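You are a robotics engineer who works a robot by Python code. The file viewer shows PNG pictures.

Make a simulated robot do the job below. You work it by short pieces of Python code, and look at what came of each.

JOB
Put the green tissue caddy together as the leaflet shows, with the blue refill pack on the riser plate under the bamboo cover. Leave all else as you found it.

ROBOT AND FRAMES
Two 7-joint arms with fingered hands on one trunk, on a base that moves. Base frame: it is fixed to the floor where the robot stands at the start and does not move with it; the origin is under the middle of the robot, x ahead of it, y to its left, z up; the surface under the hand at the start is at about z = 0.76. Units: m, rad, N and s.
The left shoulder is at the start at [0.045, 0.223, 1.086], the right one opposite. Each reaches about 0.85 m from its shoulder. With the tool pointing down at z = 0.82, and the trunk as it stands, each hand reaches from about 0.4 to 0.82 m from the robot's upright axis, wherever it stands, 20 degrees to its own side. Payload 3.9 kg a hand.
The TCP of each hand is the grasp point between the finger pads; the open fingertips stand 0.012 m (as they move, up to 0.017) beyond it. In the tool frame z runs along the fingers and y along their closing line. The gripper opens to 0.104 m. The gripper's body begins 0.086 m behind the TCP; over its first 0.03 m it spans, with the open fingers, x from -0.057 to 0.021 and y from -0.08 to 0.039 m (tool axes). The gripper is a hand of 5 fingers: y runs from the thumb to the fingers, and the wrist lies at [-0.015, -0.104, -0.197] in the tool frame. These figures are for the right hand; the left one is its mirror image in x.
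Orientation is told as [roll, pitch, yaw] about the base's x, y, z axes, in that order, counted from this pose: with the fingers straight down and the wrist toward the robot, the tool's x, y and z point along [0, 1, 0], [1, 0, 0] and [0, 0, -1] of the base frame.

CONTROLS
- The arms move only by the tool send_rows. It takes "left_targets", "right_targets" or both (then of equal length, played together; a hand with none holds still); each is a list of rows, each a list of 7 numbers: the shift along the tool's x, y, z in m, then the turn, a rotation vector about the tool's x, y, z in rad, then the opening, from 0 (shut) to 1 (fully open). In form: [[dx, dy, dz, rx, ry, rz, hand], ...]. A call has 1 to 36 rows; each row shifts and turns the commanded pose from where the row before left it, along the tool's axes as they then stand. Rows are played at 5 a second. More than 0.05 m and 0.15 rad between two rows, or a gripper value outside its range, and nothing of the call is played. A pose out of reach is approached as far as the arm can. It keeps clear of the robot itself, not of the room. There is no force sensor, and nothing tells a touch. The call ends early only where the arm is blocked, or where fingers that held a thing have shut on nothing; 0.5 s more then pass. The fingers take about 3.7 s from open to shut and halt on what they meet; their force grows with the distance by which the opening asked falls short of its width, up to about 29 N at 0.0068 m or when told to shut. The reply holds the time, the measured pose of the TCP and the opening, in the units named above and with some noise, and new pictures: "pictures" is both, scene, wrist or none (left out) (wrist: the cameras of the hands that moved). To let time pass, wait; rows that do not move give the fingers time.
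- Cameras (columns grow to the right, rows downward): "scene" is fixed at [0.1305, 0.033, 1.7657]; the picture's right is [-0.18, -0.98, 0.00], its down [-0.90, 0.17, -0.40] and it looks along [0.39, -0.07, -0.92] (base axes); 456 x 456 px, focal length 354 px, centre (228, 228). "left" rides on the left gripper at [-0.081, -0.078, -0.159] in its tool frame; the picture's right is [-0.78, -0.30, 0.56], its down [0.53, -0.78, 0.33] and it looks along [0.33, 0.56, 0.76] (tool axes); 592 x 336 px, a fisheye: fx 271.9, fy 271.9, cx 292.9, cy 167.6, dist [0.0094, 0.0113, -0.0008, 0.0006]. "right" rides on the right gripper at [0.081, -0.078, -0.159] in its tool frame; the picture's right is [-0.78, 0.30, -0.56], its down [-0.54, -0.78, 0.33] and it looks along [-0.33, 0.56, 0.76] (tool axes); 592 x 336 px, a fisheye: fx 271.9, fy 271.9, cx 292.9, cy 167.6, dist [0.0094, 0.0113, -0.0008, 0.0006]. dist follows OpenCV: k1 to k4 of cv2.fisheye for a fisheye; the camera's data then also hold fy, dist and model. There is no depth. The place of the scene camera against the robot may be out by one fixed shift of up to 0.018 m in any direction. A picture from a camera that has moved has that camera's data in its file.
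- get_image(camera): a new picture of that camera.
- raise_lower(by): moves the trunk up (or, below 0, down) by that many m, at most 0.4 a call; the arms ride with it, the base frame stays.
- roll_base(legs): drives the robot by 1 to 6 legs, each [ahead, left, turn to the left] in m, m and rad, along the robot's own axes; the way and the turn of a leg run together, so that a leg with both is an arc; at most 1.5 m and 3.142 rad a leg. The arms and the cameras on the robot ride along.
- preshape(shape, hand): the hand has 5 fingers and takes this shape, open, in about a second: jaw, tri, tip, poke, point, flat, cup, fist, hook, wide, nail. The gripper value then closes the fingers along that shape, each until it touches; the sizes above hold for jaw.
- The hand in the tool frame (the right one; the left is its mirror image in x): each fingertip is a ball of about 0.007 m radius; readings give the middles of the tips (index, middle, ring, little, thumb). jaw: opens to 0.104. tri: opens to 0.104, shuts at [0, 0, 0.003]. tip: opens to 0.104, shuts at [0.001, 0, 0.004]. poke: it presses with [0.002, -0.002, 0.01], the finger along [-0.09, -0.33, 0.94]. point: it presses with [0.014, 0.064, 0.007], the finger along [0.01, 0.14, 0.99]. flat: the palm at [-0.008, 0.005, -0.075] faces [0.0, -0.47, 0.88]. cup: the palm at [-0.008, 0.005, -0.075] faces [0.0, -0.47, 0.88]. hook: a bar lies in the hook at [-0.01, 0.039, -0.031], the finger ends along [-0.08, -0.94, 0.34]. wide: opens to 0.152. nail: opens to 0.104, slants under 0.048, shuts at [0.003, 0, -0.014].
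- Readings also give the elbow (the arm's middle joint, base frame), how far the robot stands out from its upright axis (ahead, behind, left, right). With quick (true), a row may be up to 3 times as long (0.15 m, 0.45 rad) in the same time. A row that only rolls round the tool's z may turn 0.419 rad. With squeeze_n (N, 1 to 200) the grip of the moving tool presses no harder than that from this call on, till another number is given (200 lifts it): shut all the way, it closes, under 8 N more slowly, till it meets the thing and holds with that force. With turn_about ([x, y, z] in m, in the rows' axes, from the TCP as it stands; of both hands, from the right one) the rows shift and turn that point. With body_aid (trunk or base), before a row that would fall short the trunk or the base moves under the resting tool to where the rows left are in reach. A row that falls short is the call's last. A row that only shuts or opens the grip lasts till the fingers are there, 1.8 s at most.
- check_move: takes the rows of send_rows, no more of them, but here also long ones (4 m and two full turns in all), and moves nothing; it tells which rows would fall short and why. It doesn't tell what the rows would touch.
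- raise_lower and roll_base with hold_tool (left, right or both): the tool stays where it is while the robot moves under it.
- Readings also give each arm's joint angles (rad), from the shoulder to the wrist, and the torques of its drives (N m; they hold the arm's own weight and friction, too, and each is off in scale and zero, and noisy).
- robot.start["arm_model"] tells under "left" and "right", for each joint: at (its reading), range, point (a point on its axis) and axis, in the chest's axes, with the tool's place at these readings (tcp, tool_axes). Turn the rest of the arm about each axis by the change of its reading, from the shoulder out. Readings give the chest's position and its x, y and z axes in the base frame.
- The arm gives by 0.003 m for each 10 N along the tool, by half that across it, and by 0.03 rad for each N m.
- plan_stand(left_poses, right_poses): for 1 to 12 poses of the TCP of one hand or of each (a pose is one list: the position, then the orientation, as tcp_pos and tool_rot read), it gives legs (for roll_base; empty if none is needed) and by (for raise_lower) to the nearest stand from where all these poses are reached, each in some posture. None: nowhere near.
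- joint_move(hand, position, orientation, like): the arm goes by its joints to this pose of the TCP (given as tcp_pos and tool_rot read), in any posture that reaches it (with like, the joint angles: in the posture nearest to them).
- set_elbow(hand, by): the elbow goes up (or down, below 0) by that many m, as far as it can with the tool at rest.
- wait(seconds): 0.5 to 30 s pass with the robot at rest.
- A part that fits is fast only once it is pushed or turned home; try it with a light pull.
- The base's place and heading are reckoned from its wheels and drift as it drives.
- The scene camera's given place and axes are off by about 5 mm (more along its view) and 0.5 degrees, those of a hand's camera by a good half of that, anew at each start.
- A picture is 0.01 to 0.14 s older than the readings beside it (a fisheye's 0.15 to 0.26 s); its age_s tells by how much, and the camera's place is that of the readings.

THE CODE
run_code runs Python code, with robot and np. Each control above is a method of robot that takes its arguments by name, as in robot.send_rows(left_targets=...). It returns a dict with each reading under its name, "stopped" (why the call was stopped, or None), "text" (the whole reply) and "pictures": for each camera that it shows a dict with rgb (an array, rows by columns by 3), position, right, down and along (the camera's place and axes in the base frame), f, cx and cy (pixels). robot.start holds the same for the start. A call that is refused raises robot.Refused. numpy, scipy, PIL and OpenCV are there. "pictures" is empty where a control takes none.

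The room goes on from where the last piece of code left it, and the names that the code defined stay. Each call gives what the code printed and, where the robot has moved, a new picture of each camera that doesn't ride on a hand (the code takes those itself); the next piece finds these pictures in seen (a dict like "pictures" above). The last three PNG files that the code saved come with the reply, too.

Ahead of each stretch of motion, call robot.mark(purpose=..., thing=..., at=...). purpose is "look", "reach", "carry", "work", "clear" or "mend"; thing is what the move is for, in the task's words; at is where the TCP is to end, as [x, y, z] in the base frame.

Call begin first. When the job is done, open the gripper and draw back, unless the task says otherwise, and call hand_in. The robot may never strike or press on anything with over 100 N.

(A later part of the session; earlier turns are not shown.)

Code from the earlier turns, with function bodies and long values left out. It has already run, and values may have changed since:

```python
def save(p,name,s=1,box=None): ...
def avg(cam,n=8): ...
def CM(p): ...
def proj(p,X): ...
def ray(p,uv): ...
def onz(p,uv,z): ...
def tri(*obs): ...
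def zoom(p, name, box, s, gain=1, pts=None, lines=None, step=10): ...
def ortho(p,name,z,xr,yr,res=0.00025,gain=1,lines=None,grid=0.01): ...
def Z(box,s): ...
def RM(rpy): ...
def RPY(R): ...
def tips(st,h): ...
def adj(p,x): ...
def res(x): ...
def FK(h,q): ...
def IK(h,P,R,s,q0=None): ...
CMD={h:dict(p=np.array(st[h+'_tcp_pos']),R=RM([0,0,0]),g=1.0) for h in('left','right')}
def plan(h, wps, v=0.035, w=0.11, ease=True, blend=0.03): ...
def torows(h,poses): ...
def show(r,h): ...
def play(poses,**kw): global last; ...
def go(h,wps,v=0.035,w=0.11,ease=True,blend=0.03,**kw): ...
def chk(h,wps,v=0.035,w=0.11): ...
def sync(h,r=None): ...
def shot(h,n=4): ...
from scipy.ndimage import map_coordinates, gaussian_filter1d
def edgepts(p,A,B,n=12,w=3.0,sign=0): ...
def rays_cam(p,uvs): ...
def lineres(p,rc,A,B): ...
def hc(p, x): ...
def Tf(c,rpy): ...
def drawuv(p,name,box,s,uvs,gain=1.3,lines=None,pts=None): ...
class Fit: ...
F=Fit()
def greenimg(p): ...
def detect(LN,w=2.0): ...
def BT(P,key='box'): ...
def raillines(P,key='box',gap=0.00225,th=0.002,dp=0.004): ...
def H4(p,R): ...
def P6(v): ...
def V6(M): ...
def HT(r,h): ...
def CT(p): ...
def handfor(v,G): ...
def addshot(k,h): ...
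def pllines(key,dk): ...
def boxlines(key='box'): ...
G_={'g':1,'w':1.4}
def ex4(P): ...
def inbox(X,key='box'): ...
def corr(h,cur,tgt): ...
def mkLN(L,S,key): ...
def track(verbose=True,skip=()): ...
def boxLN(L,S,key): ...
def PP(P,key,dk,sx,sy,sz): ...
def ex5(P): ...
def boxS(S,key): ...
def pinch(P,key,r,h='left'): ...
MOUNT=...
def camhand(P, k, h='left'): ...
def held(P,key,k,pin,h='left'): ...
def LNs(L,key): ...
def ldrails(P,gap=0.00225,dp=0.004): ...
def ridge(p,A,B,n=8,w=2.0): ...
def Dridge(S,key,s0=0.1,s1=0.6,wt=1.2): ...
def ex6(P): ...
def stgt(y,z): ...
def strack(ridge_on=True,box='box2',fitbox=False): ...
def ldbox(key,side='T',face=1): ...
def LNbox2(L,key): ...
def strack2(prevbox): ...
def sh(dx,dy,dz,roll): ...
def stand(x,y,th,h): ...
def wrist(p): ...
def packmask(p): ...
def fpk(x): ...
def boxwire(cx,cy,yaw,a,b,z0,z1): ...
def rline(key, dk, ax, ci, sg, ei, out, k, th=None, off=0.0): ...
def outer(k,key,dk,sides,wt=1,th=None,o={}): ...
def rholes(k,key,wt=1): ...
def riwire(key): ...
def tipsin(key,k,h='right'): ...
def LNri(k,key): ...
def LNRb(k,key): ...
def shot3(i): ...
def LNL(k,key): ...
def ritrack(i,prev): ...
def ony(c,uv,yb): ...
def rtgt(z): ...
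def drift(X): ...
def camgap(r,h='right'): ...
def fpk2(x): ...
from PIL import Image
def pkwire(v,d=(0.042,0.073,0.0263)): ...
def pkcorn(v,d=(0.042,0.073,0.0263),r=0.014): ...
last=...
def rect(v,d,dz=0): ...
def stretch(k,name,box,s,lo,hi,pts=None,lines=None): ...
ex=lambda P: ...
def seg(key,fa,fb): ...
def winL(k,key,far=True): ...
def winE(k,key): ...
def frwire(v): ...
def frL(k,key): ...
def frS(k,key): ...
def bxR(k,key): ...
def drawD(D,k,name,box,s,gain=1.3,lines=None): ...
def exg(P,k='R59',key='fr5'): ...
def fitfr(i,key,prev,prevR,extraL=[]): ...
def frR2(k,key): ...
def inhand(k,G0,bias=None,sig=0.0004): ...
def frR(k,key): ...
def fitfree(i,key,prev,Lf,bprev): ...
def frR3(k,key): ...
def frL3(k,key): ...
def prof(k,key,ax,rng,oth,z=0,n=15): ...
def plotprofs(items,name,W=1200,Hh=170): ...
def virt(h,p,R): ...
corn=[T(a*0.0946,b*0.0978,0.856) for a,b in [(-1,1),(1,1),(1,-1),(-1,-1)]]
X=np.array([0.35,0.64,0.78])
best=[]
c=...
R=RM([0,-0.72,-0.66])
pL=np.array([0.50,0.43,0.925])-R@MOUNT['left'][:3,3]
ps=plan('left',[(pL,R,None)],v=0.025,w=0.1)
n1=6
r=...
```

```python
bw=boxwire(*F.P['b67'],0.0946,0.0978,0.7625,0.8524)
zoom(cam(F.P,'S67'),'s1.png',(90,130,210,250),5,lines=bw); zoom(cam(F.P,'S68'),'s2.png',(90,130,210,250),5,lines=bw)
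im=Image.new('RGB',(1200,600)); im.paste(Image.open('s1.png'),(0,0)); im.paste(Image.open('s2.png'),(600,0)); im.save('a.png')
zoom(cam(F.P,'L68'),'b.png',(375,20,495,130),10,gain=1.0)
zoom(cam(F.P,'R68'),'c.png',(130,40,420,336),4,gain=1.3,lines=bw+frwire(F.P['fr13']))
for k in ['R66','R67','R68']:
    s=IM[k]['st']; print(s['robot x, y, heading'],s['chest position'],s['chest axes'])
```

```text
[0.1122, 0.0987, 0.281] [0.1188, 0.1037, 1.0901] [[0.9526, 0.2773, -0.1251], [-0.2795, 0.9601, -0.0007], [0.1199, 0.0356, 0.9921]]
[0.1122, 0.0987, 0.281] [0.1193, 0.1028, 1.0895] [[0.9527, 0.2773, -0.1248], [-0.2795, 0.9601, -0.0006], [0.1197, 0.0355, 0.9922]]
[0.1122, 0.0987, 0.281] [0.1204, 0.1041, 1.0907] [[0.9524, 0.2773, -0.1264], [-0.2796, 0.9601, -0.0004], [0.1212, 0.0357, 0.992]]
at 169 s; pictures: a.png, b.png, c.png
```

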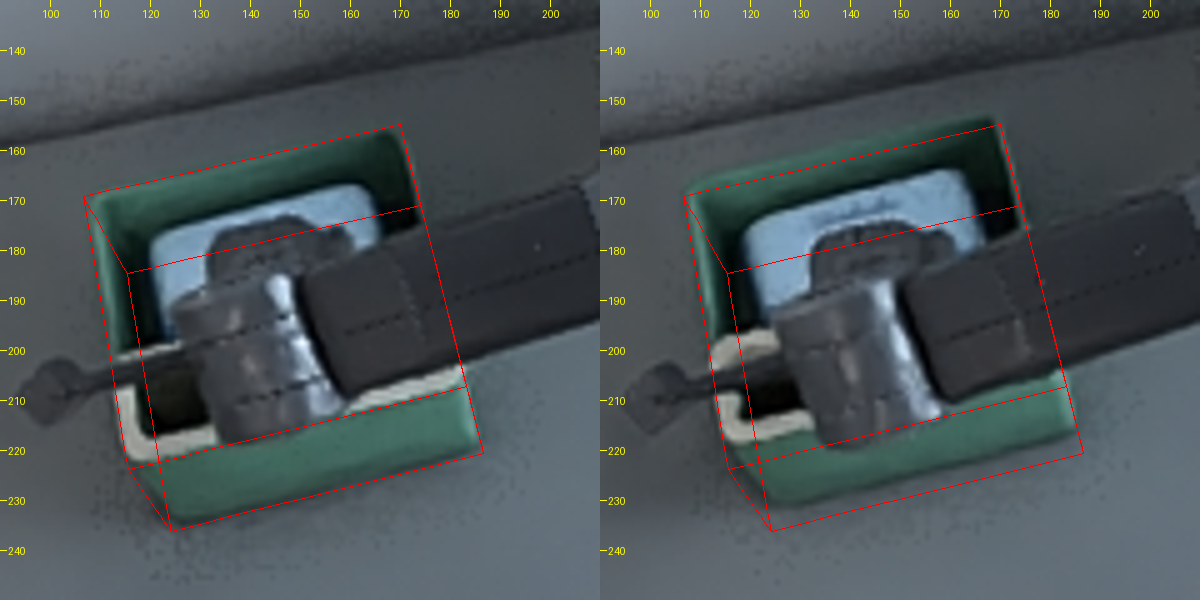

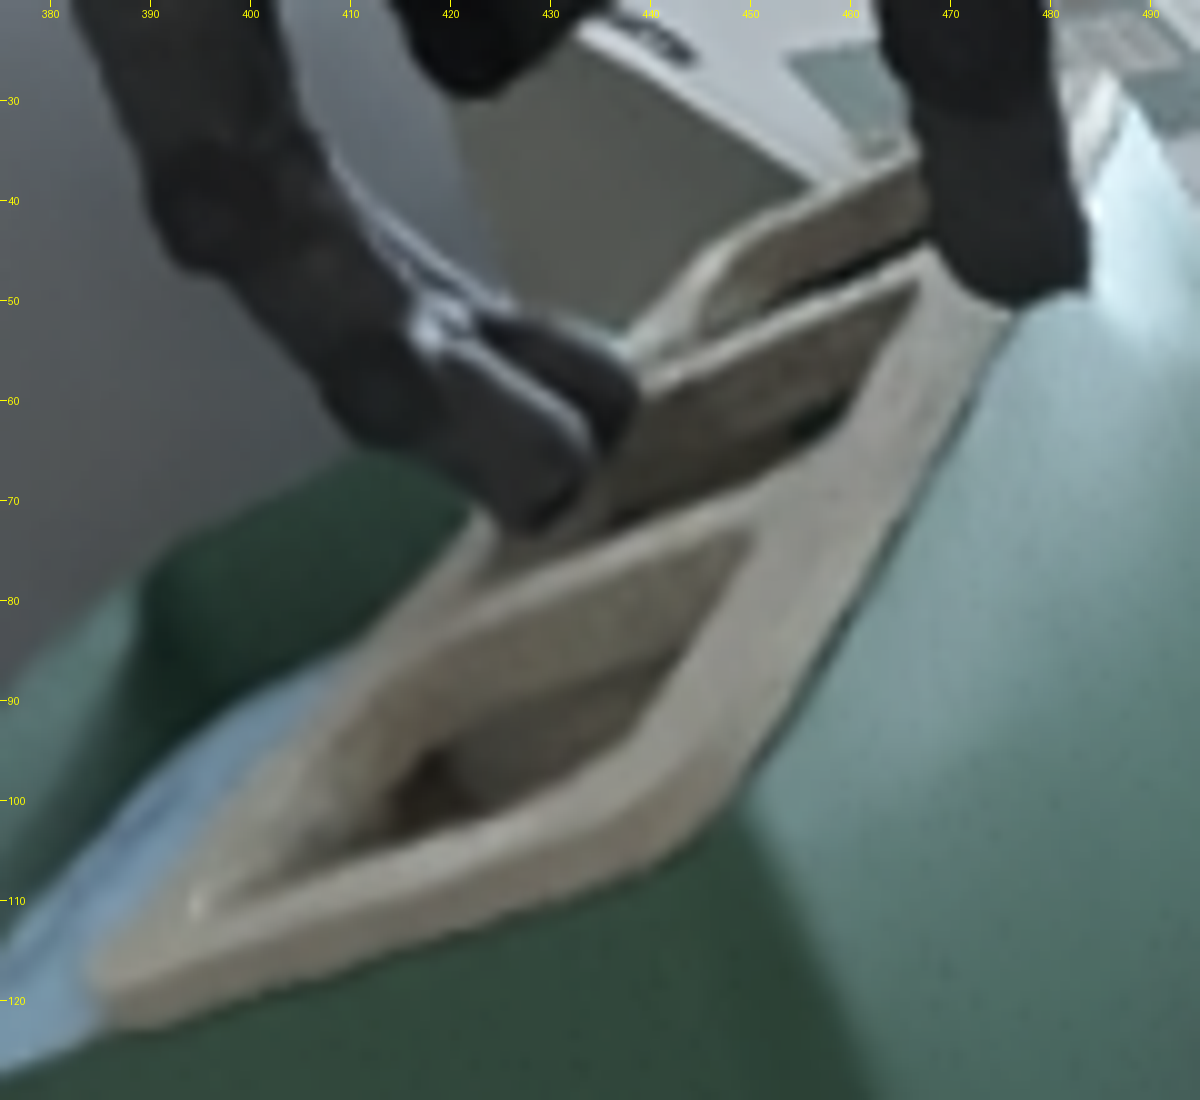

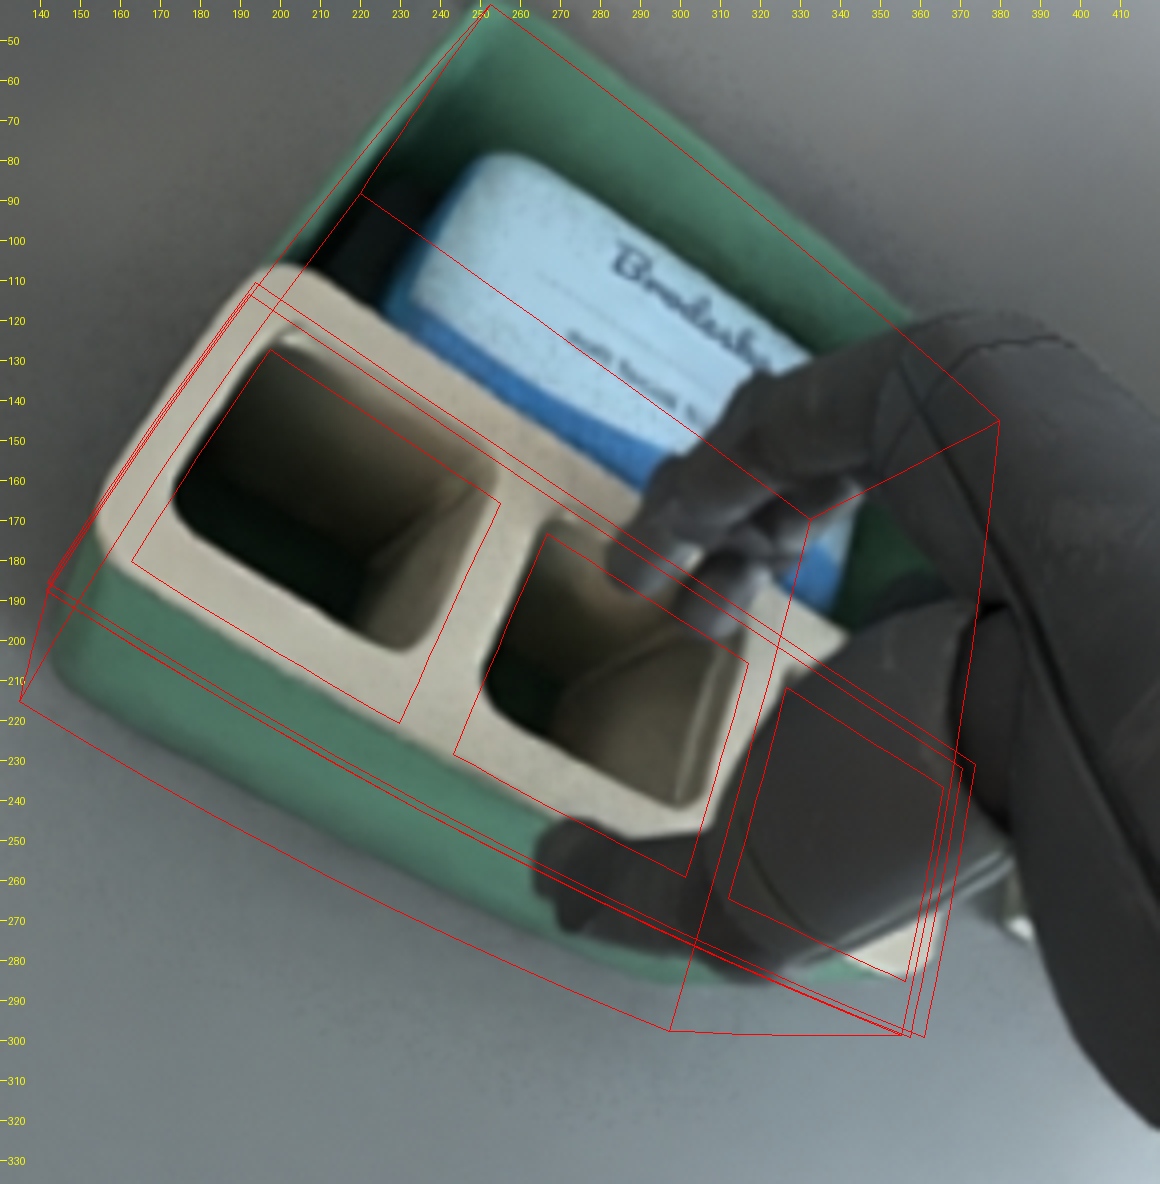

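```python
print([k for k in F.P if not k.startswith('n')])
print({k:F.P[k] for k in F.P if k in('box','bd','bz','tz','ld','ldoff','table')})
F.add('b68',F.P['b67']+[0.0105,0.0025,0],[.004,.004,.02])
F.add('fr14',F.P['fr13']+[0.0105,0.0025,-0.001,0.005,0.004,0],[.004,.004,.003,.02,.03,.02])
F.sig['nL68']=np.array([.002]*3+[.004]*3)
bw=boxwire(*F.P['b68'],0.0946,0.0978,0.7625,0.8524)
zoom(cam(F.P,'L68'),'a.png',(305,10,530,210),5.2,gain=1.2,lines=bw+frwire(F.P['fr14']))
zoom(cam(F.P,'R68'),'c.png',(130,20,420,316),4,gain=1.3,lines=bw+frwire(F.P['fr14']))
```

```text
['cS', 'cL', 'cR', 'box', 'bd', 'ld', 'ld0', 'ld3', 'rail', 'ld4', 'ld5', 'ld6', 'ld7', 'ld8', 'ld9', 'ld10', 'box10', 'ld11', 'sd', 'sR0', 'sL0', 'bs0', 'bs15', 'box2', 's16', 'ldS', 's17', 's18', 's19', 'bs20', 'box3', 'ldS2', 's21', 's22', 's23', 'ldoff', 'b24', 's24', 'b25', 's25', 'b26', 's26', 's27', 'ri0', 'rd', 'fr0', 'fd', 'co0', 'cd', 'ri33', 'bN', 'ri34', 'ri35', 'ri36', 'ri38', 'frN', 'fr2', 'co2', 'fr3', 'fw', 'fr4', 'bM', 'fr5', 'fr6', 'b60', 'fr7', 'b61', 'tmpf', 'fr8', 'b62', 'fr9', 'b63', 'fr10', 'b64', 'fr11', 'b65', 'fr12', 'b66', 'fr13', 'b67']
{'box': array([0.7135, 0.182 , 0.0585]), 'bd': array([0.0946, 0.0978, 0.8524, 0.7625, 0.0026]), 'ld': array([0.094 , 0.0874, 0.0029]), 'ldoff': array([-0.0233,  0.    , -0.0015])}
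at 169 s; pictures: a.png, c.png
```

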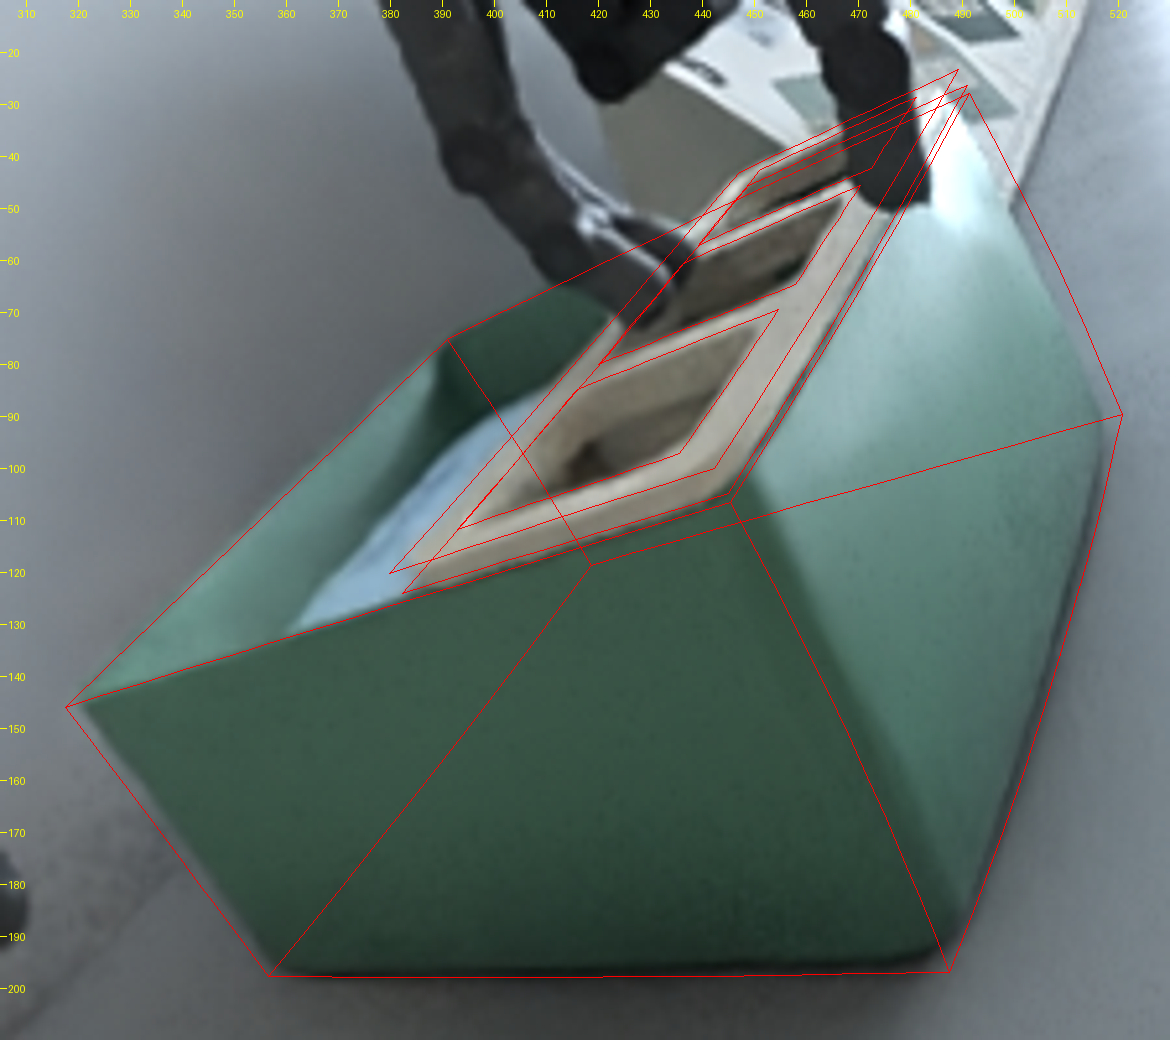

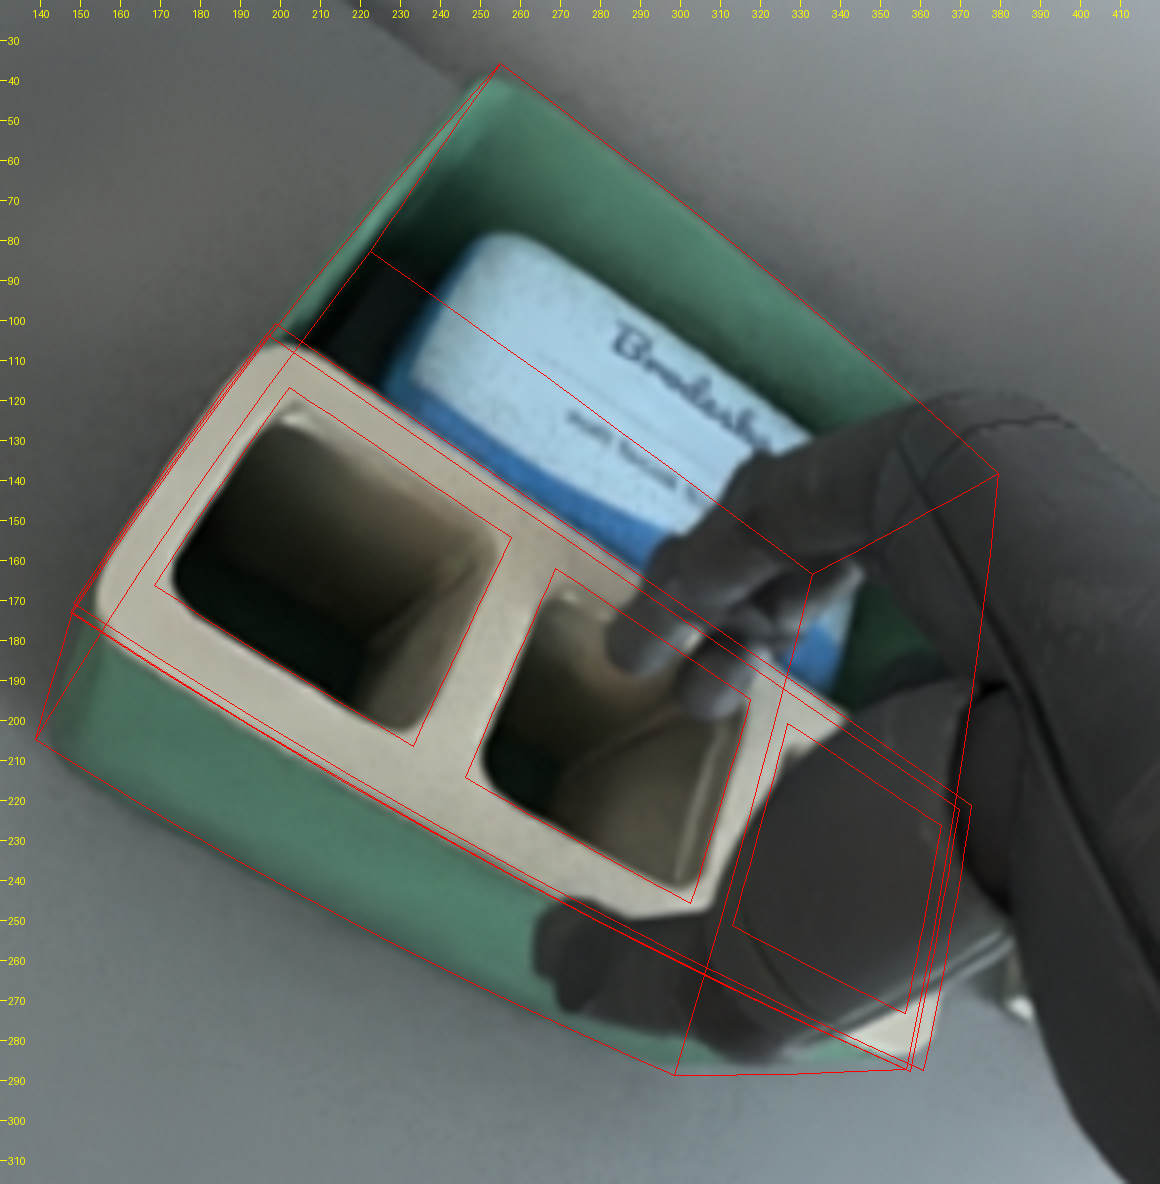

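```python
def frLow(k,key):
    S=lambda a,b,wt=1,n=6,**o:(k,seg(key,a,b),0,1,wt,dict(n=n,**o))
    return [S(lambda P:[-.022,P['fd'][1],0],lambda P:[.024,P['fd'][1],0],w=.7),
            S(lambda P:[-.022,P['fd'][1],-P['fd'][2]],lambda P:[.024,P['fd'][1],-P['fd'][2]],w=.7),
            S(lambda P:[-.012,P['fw'][1],0],lambda P:[.012,P['fw'][1],0],w=.7),
            S(lambda P:[-.014,P['fw'][2],0],lambda P:[.012,P['fw'][2],0],w=.6),
            S(lambda P:[-.014,P['fw'][3],0],lambda P:[.012,P['fw'][3],0],w=.6),
            S(lambda P:[-.014,-P['fw'][3],0],lambda P:[.012,-P['fw'][3],0],w=.6),
            S(lambda P:[-.002,-P['fw'][1],0],lambda P:[.014,-P['fw'][1],0],w=.6),
            S(lambda P:[P['fd'][0],.02,0],lambda P:[P['fd'][0],.08,0]),
            S(lambda P:[-P['fw'][0],.048,0],lambda P:[-P['fw'][0],.078,0]),
            S(lambda P:[-P['fd'][0],.01,-P['fd'][2]],lambda P:[-P['fd'][0],.08,-P['fd'][2]],w=.7)]
def bxLow(k,bk): return [(k,boxline('B','t',0,bk),.15,.9,1,G_),(k,boxline('R','t',0,bk),.7,.9,1,{'n':5}),(k,boxline('L','t',1,bk),.42,.56,1,{'n':5}),(k,boxline('L','t',1,bk),.72,.92,1,{'n':5}),(k,boxline('L','b',0,bk),.12,.88,.5),(k,boxline('F','b',0,bk),.12,.88,.3,{'s':0})]
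F.P['b68']=F.P['b68']+[0.0008,0,0.005]; F.P['fr14']+=np.array([0.0005,0,0,0,0,0.005])
Lq=frLow('L68','fr14')+bxLow('L68','b68')+bxR('R68','b68')[4:]+[('R68',boxline('L','t',1,'b68'),.42,.6,1,{'n':5})]+[('S68',boxline('L','t',0,'b68'),.5,.88,1,G_),('S68',boxline('B','t',0,'b68'),.12,.88,1,G_)]
Lq+=outer('R68','fr14','fd',[('+x',.62,.9),('+y',.2,.8),('-x',.6,.9)])+outer('R68','fr14','fd',[('+x',.27,.34),('-x',.07,.14),('-y',.18,.3)],wt=1.3,o={'n':4})+winL('R68','fr14',far=False)+winE('R68','fr14')
bd_old=F.P['bd'].copy(); print(F.sig['bd'])
F.add('bd',bd_old,[.0005,.0005,.0015,.0005,.0002]); F.add('fd',F.P['fd'].copy(),[.0002,.0002,.001])
for w in (2.5,2,1.5):
    D=detect(Lq,w); F.solve(mkres(D),['fr14','b68','nR68','nL68','bd','fd'])
report(D); print(F.P['fr14'],F.P['b68'],F.P['bd'],F.P['fd'],F.P['nR68'],F.P['nL68']); print('inbox',inbox(F.P['fr14'][:3],'b68'))
drawD(D,'L68','a.png',(305,10,530,210),5.2,lines=frwire(F.P['fr14'])+boxlines('b68'))
drawD(D,'R68','b.png',(130,20,420,316),4,lines=frwire(F.P['fr14'])+boxlines('b68'))
```

```text
[0.02   0.02   0.02   0.02   0.0005]
0:L68 n6 0.08/0.22; 1:L68 n6 -0.08/0.06; 2:L68 n6 -0.04/0.20; 3:L68 n6 -0.02/0.12; 4:L68 n6 0.05/0.09; 5:L68 n6 0.03/0.06; 6:L68 n6 -0.19/0.14; 7:L68 n5 -0.08/0.22; 8:L68 n6 -0.12/0.09; 9:L68 n6 0.06/0.07; 10:L68 n10 0.28/0.14; 11:L68 n5 0.11/0.38; 12:L68 n5 -0.13/0.30; 13:L68 n5 -0.16/0.19; 14:L68 n10 0.12/0.32; 15:L68 n9 0.10/0.96; 16:R68 n10 -0.67/0.36; 17:R68 n10 -0.22/0.29; 18:R68 n5 1.17/0.09; 19:S68 n10 0.52/0.09; 20:S68 n10 0.21/0.11; 21:R68 n10 0.15/0.12; 22:R68 n10 -0.08/0.13; 23:R68 n10 0.06/0.41; 24:R68 n4 -0.08/0.07; 25:R68 n4 0.07/0.93; 26:R68 n4 0.01/0.79; 27:R68 n6 -0.13/0.11; 28:R68 n5 0.21/0.19; 29:R68 n5 -0.05/0.16; 
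[ 0.6634  0.1789  0.8585 -0.0011  0.0025  0.0883] [0.7241 0.1827 0.0952] [0.0946 0.0978 0.8523 0.7625 0.0027] [0.0343 0.0976 0.0043] [0.0006 0.0001 0.0008 0.     0.0014 0.0005] [ 0.0007 -0.0018 -0.0001 -0.001   0.0039 -0.0001]
inbox [-0.0608  0.002   0.8585]
at 169 s; pictures: a.png, b.png
```

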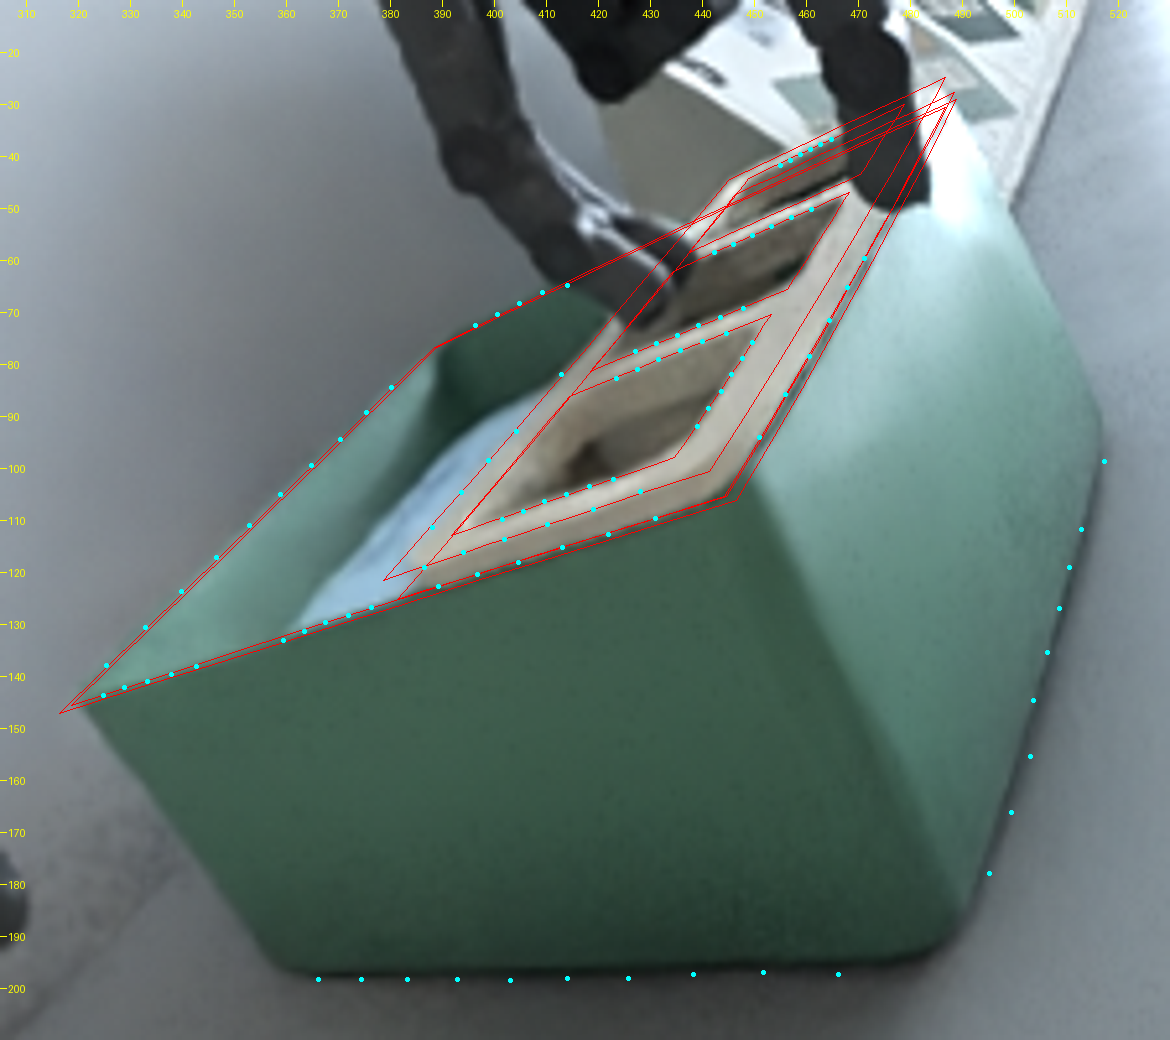

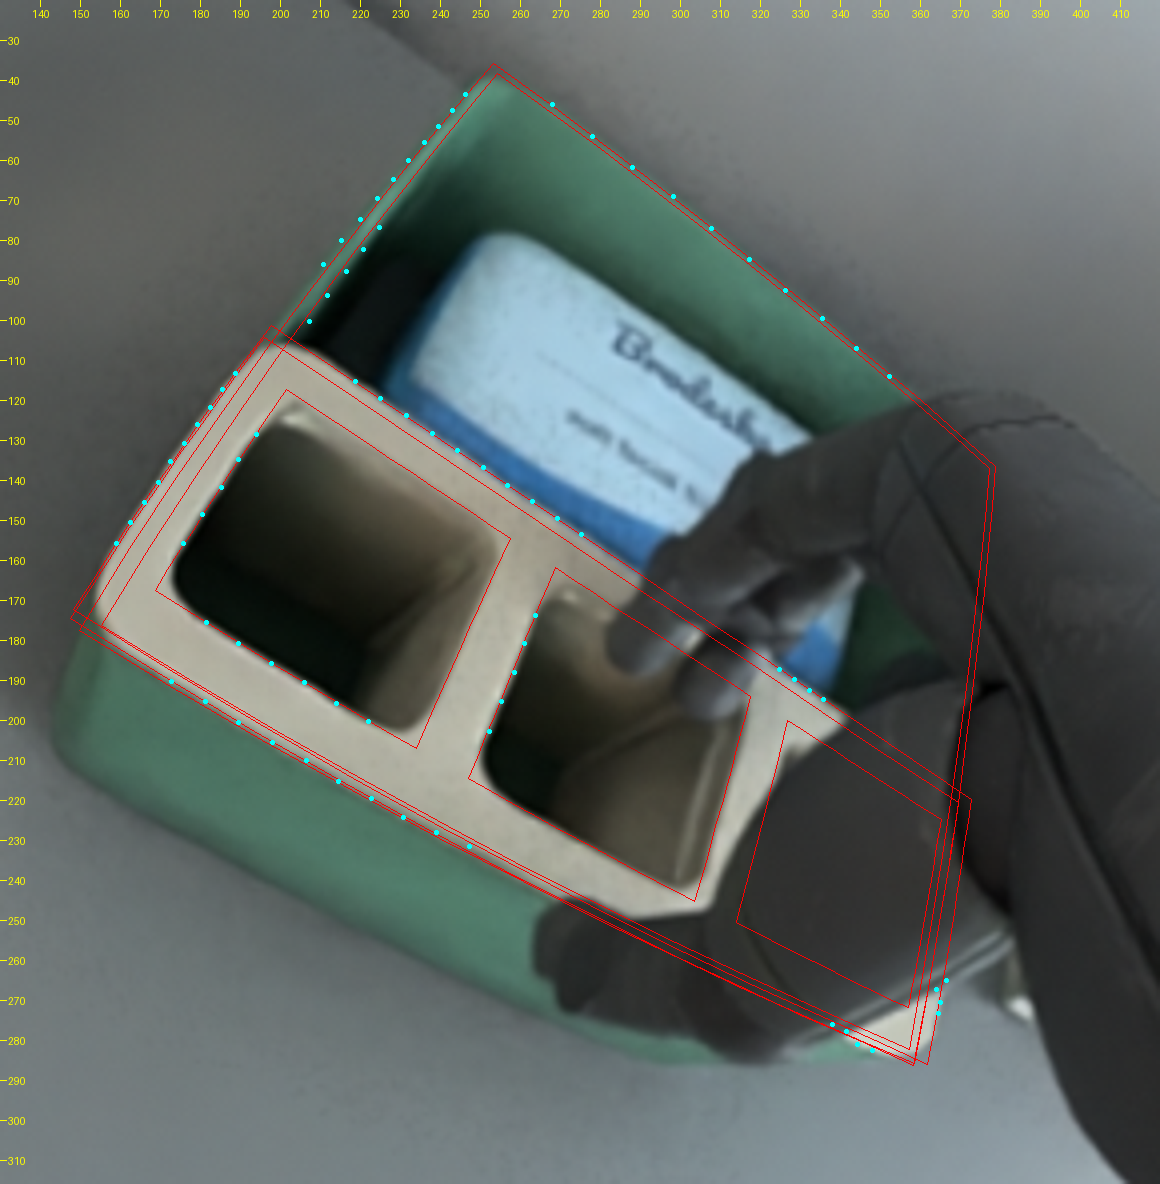

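```python
Lq2=[l for i,l in enumerate(Lq) if i not in (14,15,18)]
F.add('bd',bd_old,[.0005,.0005,.0015,.0005,.0002])
for w in (2,1.5):
    D=detect(Lq2,w); F.solve(mkres(D),['fr14','b68','nR68','nL68','bd','fd'])
report(D); print(F.P['fr14'],F.P['b68'],F.P['bd'],F.P['fd'],F.P['nR68'],F.P['nL68']); print('inbox',inbox(F.P['fr14'][:3],'b68'))
def profz(k,M,pts,rng=(-0.016,0.008)):
    c=cam(F.P,k); ts=np.arange(rng[0],rng[1],0.0001); acc=0
    for x,y in pts:
        X=np.c_[np.full_like(ts,x),np.full_like(ts,y),ts,np.ones_like(ts)]@M.T
        q=proj(c,X[:,:3])-0.5; acc=acc+np.stack([map_coordinates(c['rgb'][...,j],[q[:,1],q[:,0]],order=3) for j in range(3)],-1)/len(pts)
    return ts,acc
M=P6(F.P['fr14']); ls=np.linspace
it=[('left end',*profz('L68',M,[(x,0.0976) for x in ls(-.02,.022,15)])),
    ('left rim vs pack',*profz('L68',M,[(x,0.0976) for x in ls(.042,.065,15)])),
    ('front, left part',*profz('L68',M,[(-0.0343,y) for y in ls(.045,.08,15)])),
    ('front, middle',*profz('L68',M,[(-0.0343,y) for y in ls(-.005,.03,15)])),
    ('front, right',*profz('L68',M,[(-0.0343,y) for y in ls(-.085,-.065,15)])),
    ('bar1 wall',*profz('L68',M,[(x,0.0365) for x in ls(-.003,.012,15)])),
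    ('bar2 wall',*profz('L68',M,[(x,-0.0257) for x in ls(-.003,.012,15)])),
    ('end wall',*profz('L68',M,[(x,-0.088) for x in ls(-.002,.012,15)]))]
plotprofs(it,'a.png',Hh=150)
```

```text
0:L68 n6 0.06/0.21; 1:L68 n6 -0.08/0.08; 2:L68 n6 -0.04/0.20; 3:L68 n6 -0.02/0.12; 4:L68 n6 0.05/0.09; 5:L68 n6 0.04/0.06; 6:L68 n6 -0.19/0.16; 7:L68 n5 -0.06/0.22; 8:L68 n6 -0.11/0.09; 9:L68 n6 0.05/0.06; 10:L68 n10 0.28/0.13; 11:L68 n5 -0.02/0.44; 12:L68 n5 0.02/0.35; 13:L68 n5 -0.19/0.15; 14:R68 n10 -0.13/0.08; 15:R68 n10 -0.20/0.17; 16:S68 n10 0.62/0.03; 17:S68 n10 0.23/0.07; 18:R68 n10 0.15/0.11; 19:R68 n10 -0.09/0.13; 20:R68 n10 0.07/0.41; 21:R68 n4 -0.09/0.08; 22:R68 n4 0.09/0.93; 23:R68 n4 -0.00/0.79; 24:R68 n6 -0.13/0.11; 25:R68 n5 0.23/0.19; 26:R68 n5 -0.04/0.16; 
[ 0.6635  0.1787  0.8585 -0.0016  0.0019  0.088 ] [0.7237 0.1834 0.0842] [0.0946 0.0978 0.8525 0.7625 0.0025] [0.0343 0.0976 0.0043] [0.0009 0.0002 0.0008 0.0002 0.0014 0.0005] [ 0.0009 -0.0018  0.     -0.0002  0.0035 -0.0003]
inbox [-0.0604  0.0004  0.8585]
at 169 s; pictures: a.png
```

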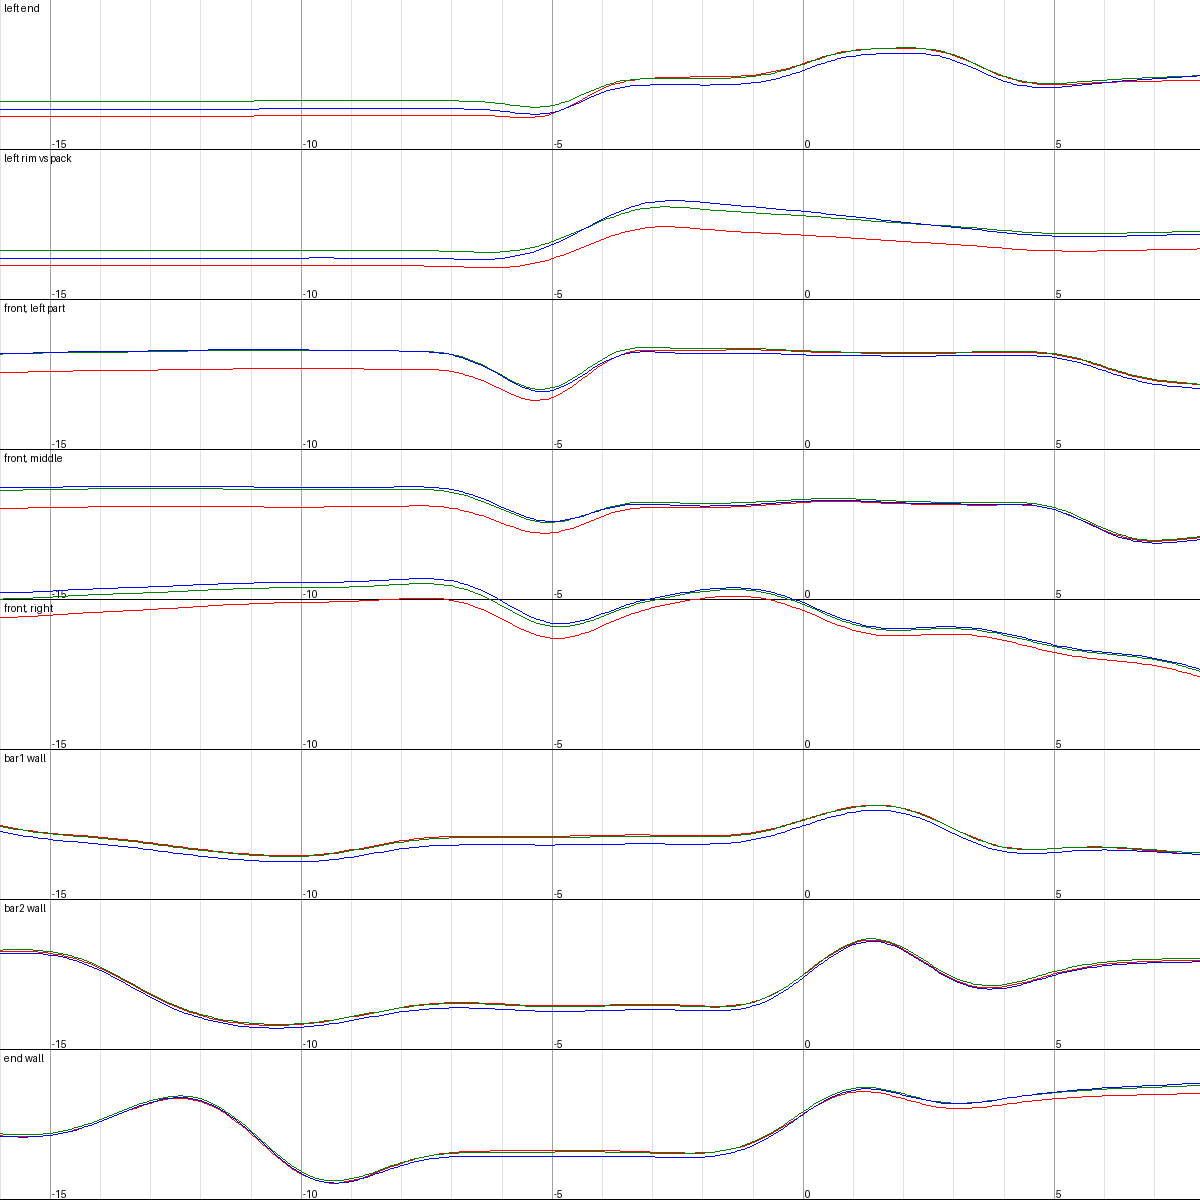

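```python
def force(h,s,s0):
    q=np.array(s[h+'_joint angles']); C=np.array(s['chest axes']).T
    J=np.array([(C@(FK(h,q+1e-4*e)[0]-FK(h,q)[0]))/1e-4 for e in np.eye(7)])
    dt=np.array(s[h+'_joint torques'])-np.array(s0[h+'_joint torques']); return np.linalg.lstsq(J,dt,rcond=None)[0], J[:,2]@dt/(J[:,2]@J[:,2])
print(force('right',IM['R67']['st'],IM['R66']['st']),force('right',IM['R63']['st'],IM['R62']['st']))
print(CMD['right']['p'],np.round([(np.linalg.inv(M)@np.r_[x,1])[:3] for x in tips(last,'right')],4))
```

```text
(array([ -0.5532,   0.194 , -13.0759]), np.float64(-13.229641673447327)) (array([ 2.6765,  1.6167, -6.9566]), np.float64(-5.324684633118785))
[0.6513 0.1785 0.8715] [[ 0.0176  0.0062  0.007 ]
 [ 0.0179 -0.0102  0.0071]
 [-0.0204 -0.0259  0.0652]
 [-0.0215 -0.0366  0.073 ]
 [-0.0419 -0.0008  0.007 ]]
at 169 s; pictures: none, as the robot has not moved
```

```python
F.P['bM']=F.P['b68'].copy(); T=BT(F.P,'bM'); by=F.P['bM'][2]
c0=F.P['fr14'][:3]; p=CMD['right']['p']; tp=np.array([c0[0]-0.0006,c0[1]+0.001,0.8725])
robot.mark(purpose='work',thing='white three-window frame',at=[float(tp[0]),float(tp[1]),0.868])
Rr=RM([0,-0.025,0.086])
r=play({'right':[(p+[0,0,0.006],Rr,0.42),((p+tp)/2+[0,0,0.008],Rr,0.42),(tp+[0,0,0.005],Rr,0.42),(tp+[0,0,0.001],Rr,0.42)]})
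s0=r; tl=np.array([(np.linalg.inv(M)@np.r_[x,1])[:3] for x in tips(r,'right')]); print(np.round(tl,4))
def gapfit(i,key,prev,bprev):
    Rk,Lk,Sk='R%d'%i,'L%d'%i,'S%d'%i; bk='b%d'%i
    F.add(key,F.P[prev].copy(),[.003,.003,.003,.02,.03,.02]); F.add(bk,F.P[bprev].copy(),[.003,.003,.02]); F.sig['n'+Lk]=np.array([.002]*3+[.004]*3); F.P['n'+Lk]=F.P['nL68'].copy()
    L=frLow(Lk,key)+bxLow(Lk,bk)[:4]+bxR(Rk,bk)[4:]+[(Sk,boxline('L','t',0,bk),.5,.88,1,G_),(Sk,boxline('B','t',0,bk),.12,.88,1,G_)]+frR3(Rk,key)
    for w in (3,2,1.5):
        D=detect(L,w); F.solve(mkres(D),[key,bk,'n'+Rk,'n'+Lk])
    report(D); print(F.P[key],F.P[bk],F.P['n'+Rk],F.P['n'+Lk]); print('inbox',inbox(F.P[key][:3],bk))
    Mx=P6(F.P[key])
    plotprofs([('left end',*profz(Lk,Mx,[(x,0.0976) for x in ls(-.02,.022,15)])),('left rim vs pack',*profz(Lk,Mx,[(x,0.0976) for x in ls(.042,.065,15)])),('front, left part',*profz(Lk,Mx,[(-0.0343,y) for y in ls(.045,.08,15)])),('front, middle',*profz(Lk,Mx,[(-0.0343,y) for y in ls(-.005,.03,15)])),('front, right',*profz(Lk,Mx,[(-0.0343,y) for y in ls(-.085,-.065,15)]))],'a.png',Hh=120)
    zoom(cam(F.P,Lk),'b.png',(375,20,495,130),10,gain=1.0); return D
if abs(tl[0,0]-0.029)<0.003 and abs(tl[4,0]+0.029)<0.003:
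    r=play({'right':[(tp+[0,0,-d],Rr,0.42) for d in (0.003,0.008,0.013,0.017,0.02,0.02)]})
    print(force('right',r,s0)); print(np.round([(np.linalg.inv(M)@np.r_[x,1])[:3] for x in tips(r,'right')],4))
    shot3(69); D=gapfit(69,'fr15','fr14','b68')
```

```text
right t 170.5 stop None pos [0.6641, 0.1778, 0.8718] rot [-0.004, -0.023, 0.085] w 0.0429 | err mm [ 1.2 -1.9 -1.7] tq [14.98, 0.24, 5.44, 0.47, -1.16, -0.04, 0.12]
[[ 0.029   0.0066  0.0096]
 [ 0.0296 -0.0098  0.0097]
 [-0.0084 -0.0258  0.0679]
 [-0.0095 -0.0365  0.0757]
 [-0.0303 -0.0011  0.0097]]
right t 172.2 stop None pos [0.6623, 0.1799, 0.8713] rot [0.006, -0.017, 0.085] w 0.0453 | err mm [-0.6  0.2 18.8] tq [-1.05, -0.49, -2.96, 0.79, 2.72, 0.05, -0.08]
(array([  2.2516,   3.0845, -30.6998]), np.float64(-28.961861138814996))
[[ 0.028   0.0099  0.0093]
 [ 0.0279 -0.0075  0.009 ]
 [-0.0097 -0.0241  0.0672]
 [-0.0107 -0.0349  0.0749]
 [-0.0315 -0.0008  0.0098]]
0:L69 n1 0.05/0.00; 1:L69 n1 -0.04/0.00; 2:L69 n3 -0.01/0.03; 3:L69 n4 -0.09/0.13; 4:L69 n4 0.05/0.09; 5:L69 n6 -0.17/0.08; 6:L69 n1 -0.72/0.00; 7:L69 n5 -0.14/0.16; 8:L69 n6 0.02/0.22; 9:L69 n6 -0.03/0.13; 10:L69 n10 0.24/0.16; 11:L69 n4 0.04/0.28; 12:L69 n5 0.14/0.29; 13:L69 n5 -0.04/0.30; 14:R69 n10 -0.18/0.16; 15:R69 n9 -0.20/0.13; 16:S69 n10 0.62/0.10; 17:S69 n10 0.23/0.09; 18:R69 n10 -0.03/0.15; 19:R69 n10 -0.07/0.15; 20:R69 n4 0.44/0.39; 21:R69 n4 -0.25/0.37; 22:R69 n4 0.12/0.19; 23:R69 n6 0.01/0.11; 24:R69 n5 0.29/0.16; 25:R69 n5 -0.16/0.18; 
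[ 0.6636  0.1788  0.8591 -0.0061 -0.0048  0.0835] [0.7237 0.1832 0.0894] [ 0.0008  0.0006  0.0016 -0.0001  0.0011  0.0007] [ 0.0008  0.     -0.0003 -0.0018  0.0031 -0.0025]
inbox [-0.0603  0.001   0.8591]
at 172 s; pictures: scene, a.png, b.png
```

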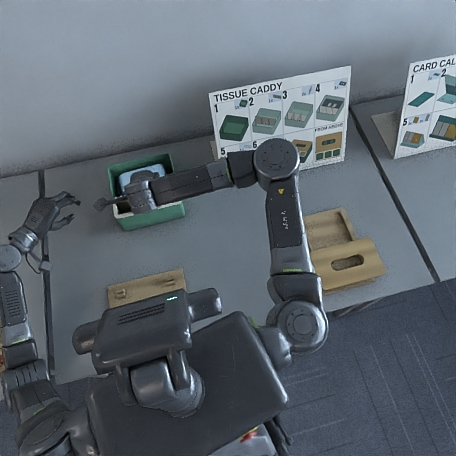

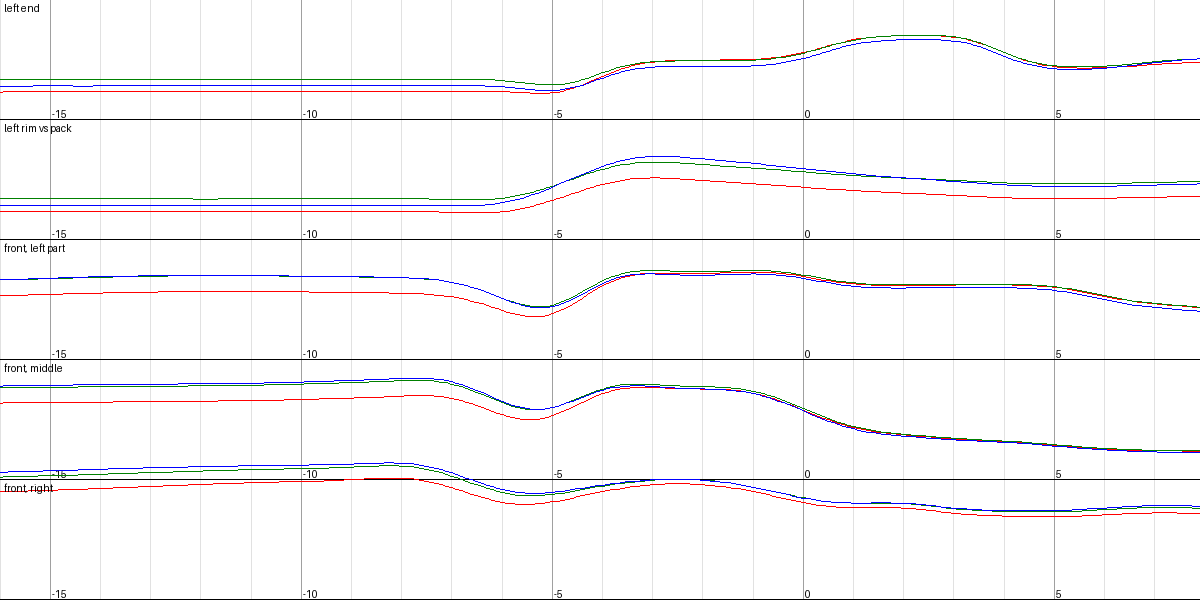

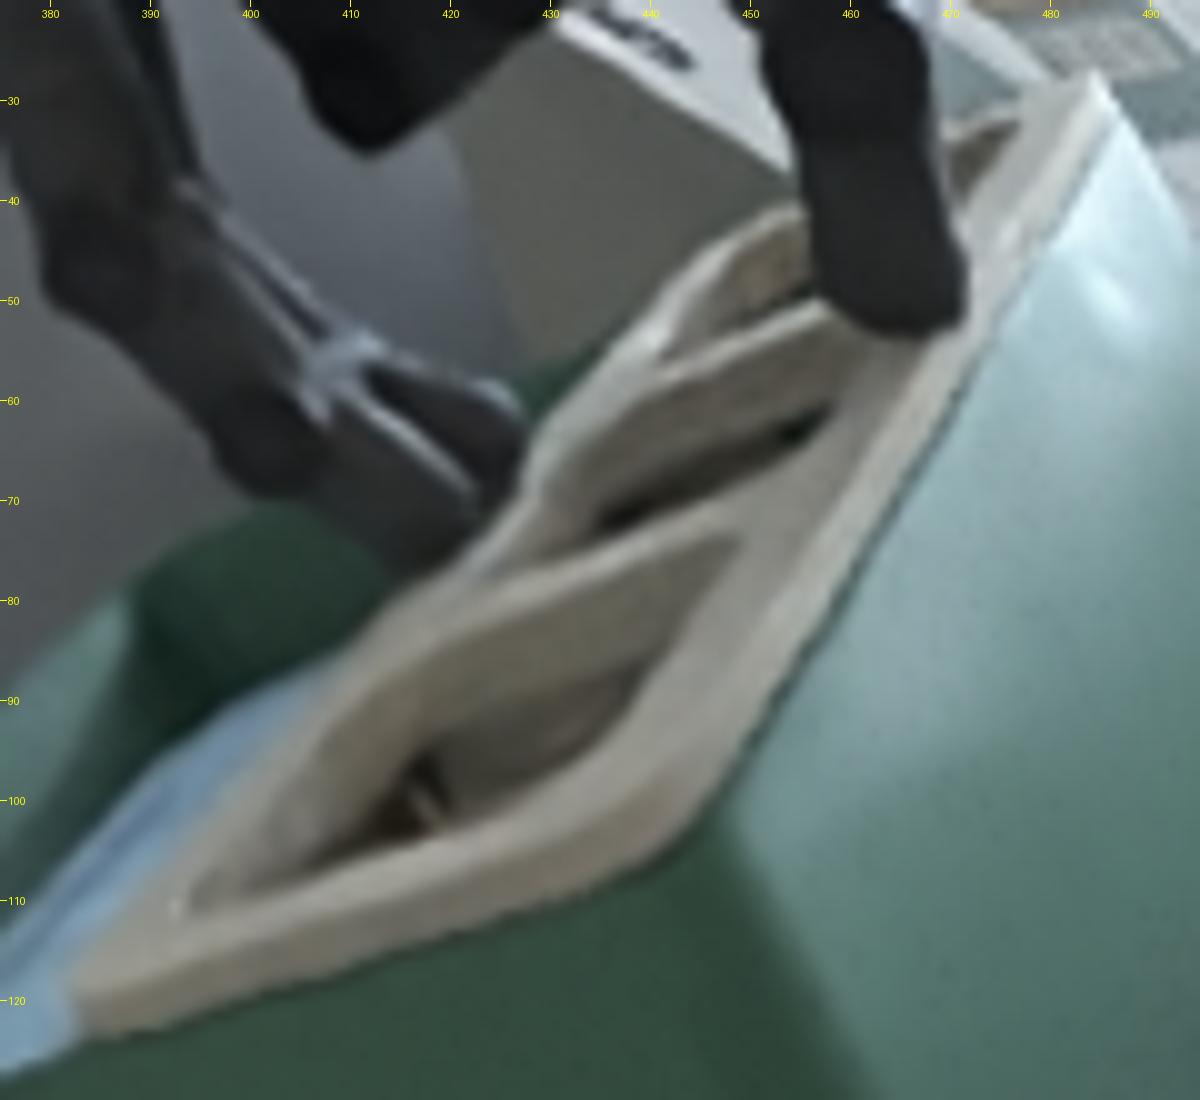

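```python
for k,key in [('R67','fr13'),('R69','fr15')]:
    Hh=np.linalg.inv(P6(F.P[key]))@camhand(F.P,k,'right'); print(k,np.round([(Hh@np.r_[x,1])[:3] for x in np.array(IM[k]['st']['right_fingertips'])[[0,1,4]]],4))
Mc=P6(F.P['co2']); gc=(Mc@[0.0378,0,0,1])[:3]; print(gc)
W0=[(tp+[0,0,0.003],Rr,0.42)]
W=[(tp+[0,0,0.025],Rr,0.42),([0.625,-0.04,0.895],[0,-0.05,0.08],0.5),([0.57,-0.25,0.865],[0,-0.08,0.07],0.53),([gc[0]+0.015,gc[1]+0.003,0.832],[0,-0.093,0.0705],0.53),([gc[0],gc[1],0.812],None,0.53)]
t=chk('right',W+[([gc[0],gc[1],0.79],None,None)])
if t.startswith('every'):
    robot.mark(purpose='clear',thing='white three-window frame',at=[float(x) for x in tp+[0,0,0.02]])
    r=play({'right':[(tp+[0,0,d],Rr,0.42) for d in (-0.013,-0.004,0.006,0.016)]})
    robot.mark(purpose='reach',thing='bamboo cover',at=[float(gc[0]),float(gc[1]),0.791])
    ps=plan('right',W,v=0.036,blend=0.02)
    r=play({'right':ps+[ps[-1]]},squeeze_n=8); print(r['right_elbow'],r['right_joint angles'],camgap(r))
    print(np.round([(np.linalg.inv(Mc)@np.r_[x,1])[:3] for x in tips(r,'right')],4), r['right_fingertips'])
    shot3(70)
    zoom(cam(F.P,'R70'),'a.png',(70,80,400,336),3.6,lines=rect(F.P['co2'],F.P['cd']),gain=1.3,pts=tips(r,'right'))
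    zoom(cam(F.P,'L70'),'b.png',(300,0,530,210),5,gain=1.2)
    zoom(cam(F.P,'S70'),'c.png',(90,130,210,250),8)
```

```text
R67 [[ 0.0292  0.0087  0.0057]
 [ 0.0294 -0.0092  0.0055]
 [-0.0286 -0.001   0.0065]]
R69 [[ 0.0286  0.0091  0.0053]
 [ 0.0286 -0.0083  0.0049]
 [-0.0308 -0.0018  0.0063]]
[ 0.4283 -0.3553  0.7921]
every row is in reach
right fingertips at the last pose, as now bent (base frame): [[0.456, -0.345, 0.788], [0.458, -0.363, 0.788], [0.417, -0.382, 0.843], [0.417, -0.393, 0.85], [0.398, -0.36, 0.783]]
right t 173.7 stop None pos [0.662, 0.178, 0.885] rot [-0.003, -0.024, 0.085] w 0.0434 | err mm [-0.9 -1.7 -3.5] tq [15.38, -0.06, 5.95, 0.37, -1.1, -0.12, 0.09]
right t 178.9 stop None pos [0.4298, -0.3561, 0.8113] rot [0.002, -0.088, 0.071] w 0.0541 | err mm [ 1.5 -0.8 -0.7] tq [-6.68, 0.64, 5.34, 1.87, 0.05, 0.55, 0.18]
[0.0276, -0.3647, 1.1086] [1.581, 2.541, -1.894, 2.265, 1.457, -0.482, -0.094] 0.10253647863741322
[[ 0.0736  0.0082  0.0181]
 [ 0.0731 -0.0094  0.0185]
 [ 0.027  -0.0261  0.0731]
 [ 0.0255 -0.0368  0.0808]
 [ 0.0052 -0.0014  0.0128]] [[0.0091, 0.0342, 0.0041], [-0.0085, 0.0337, 0.0037], [-0.025, -0.0075, -0.0548], [-0.0357, -0.0083, -0.0626], [-0.0004, -0.0344, 0.0034]]
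at 179 s; pictures: scene, a.png, b.png, c.png
```

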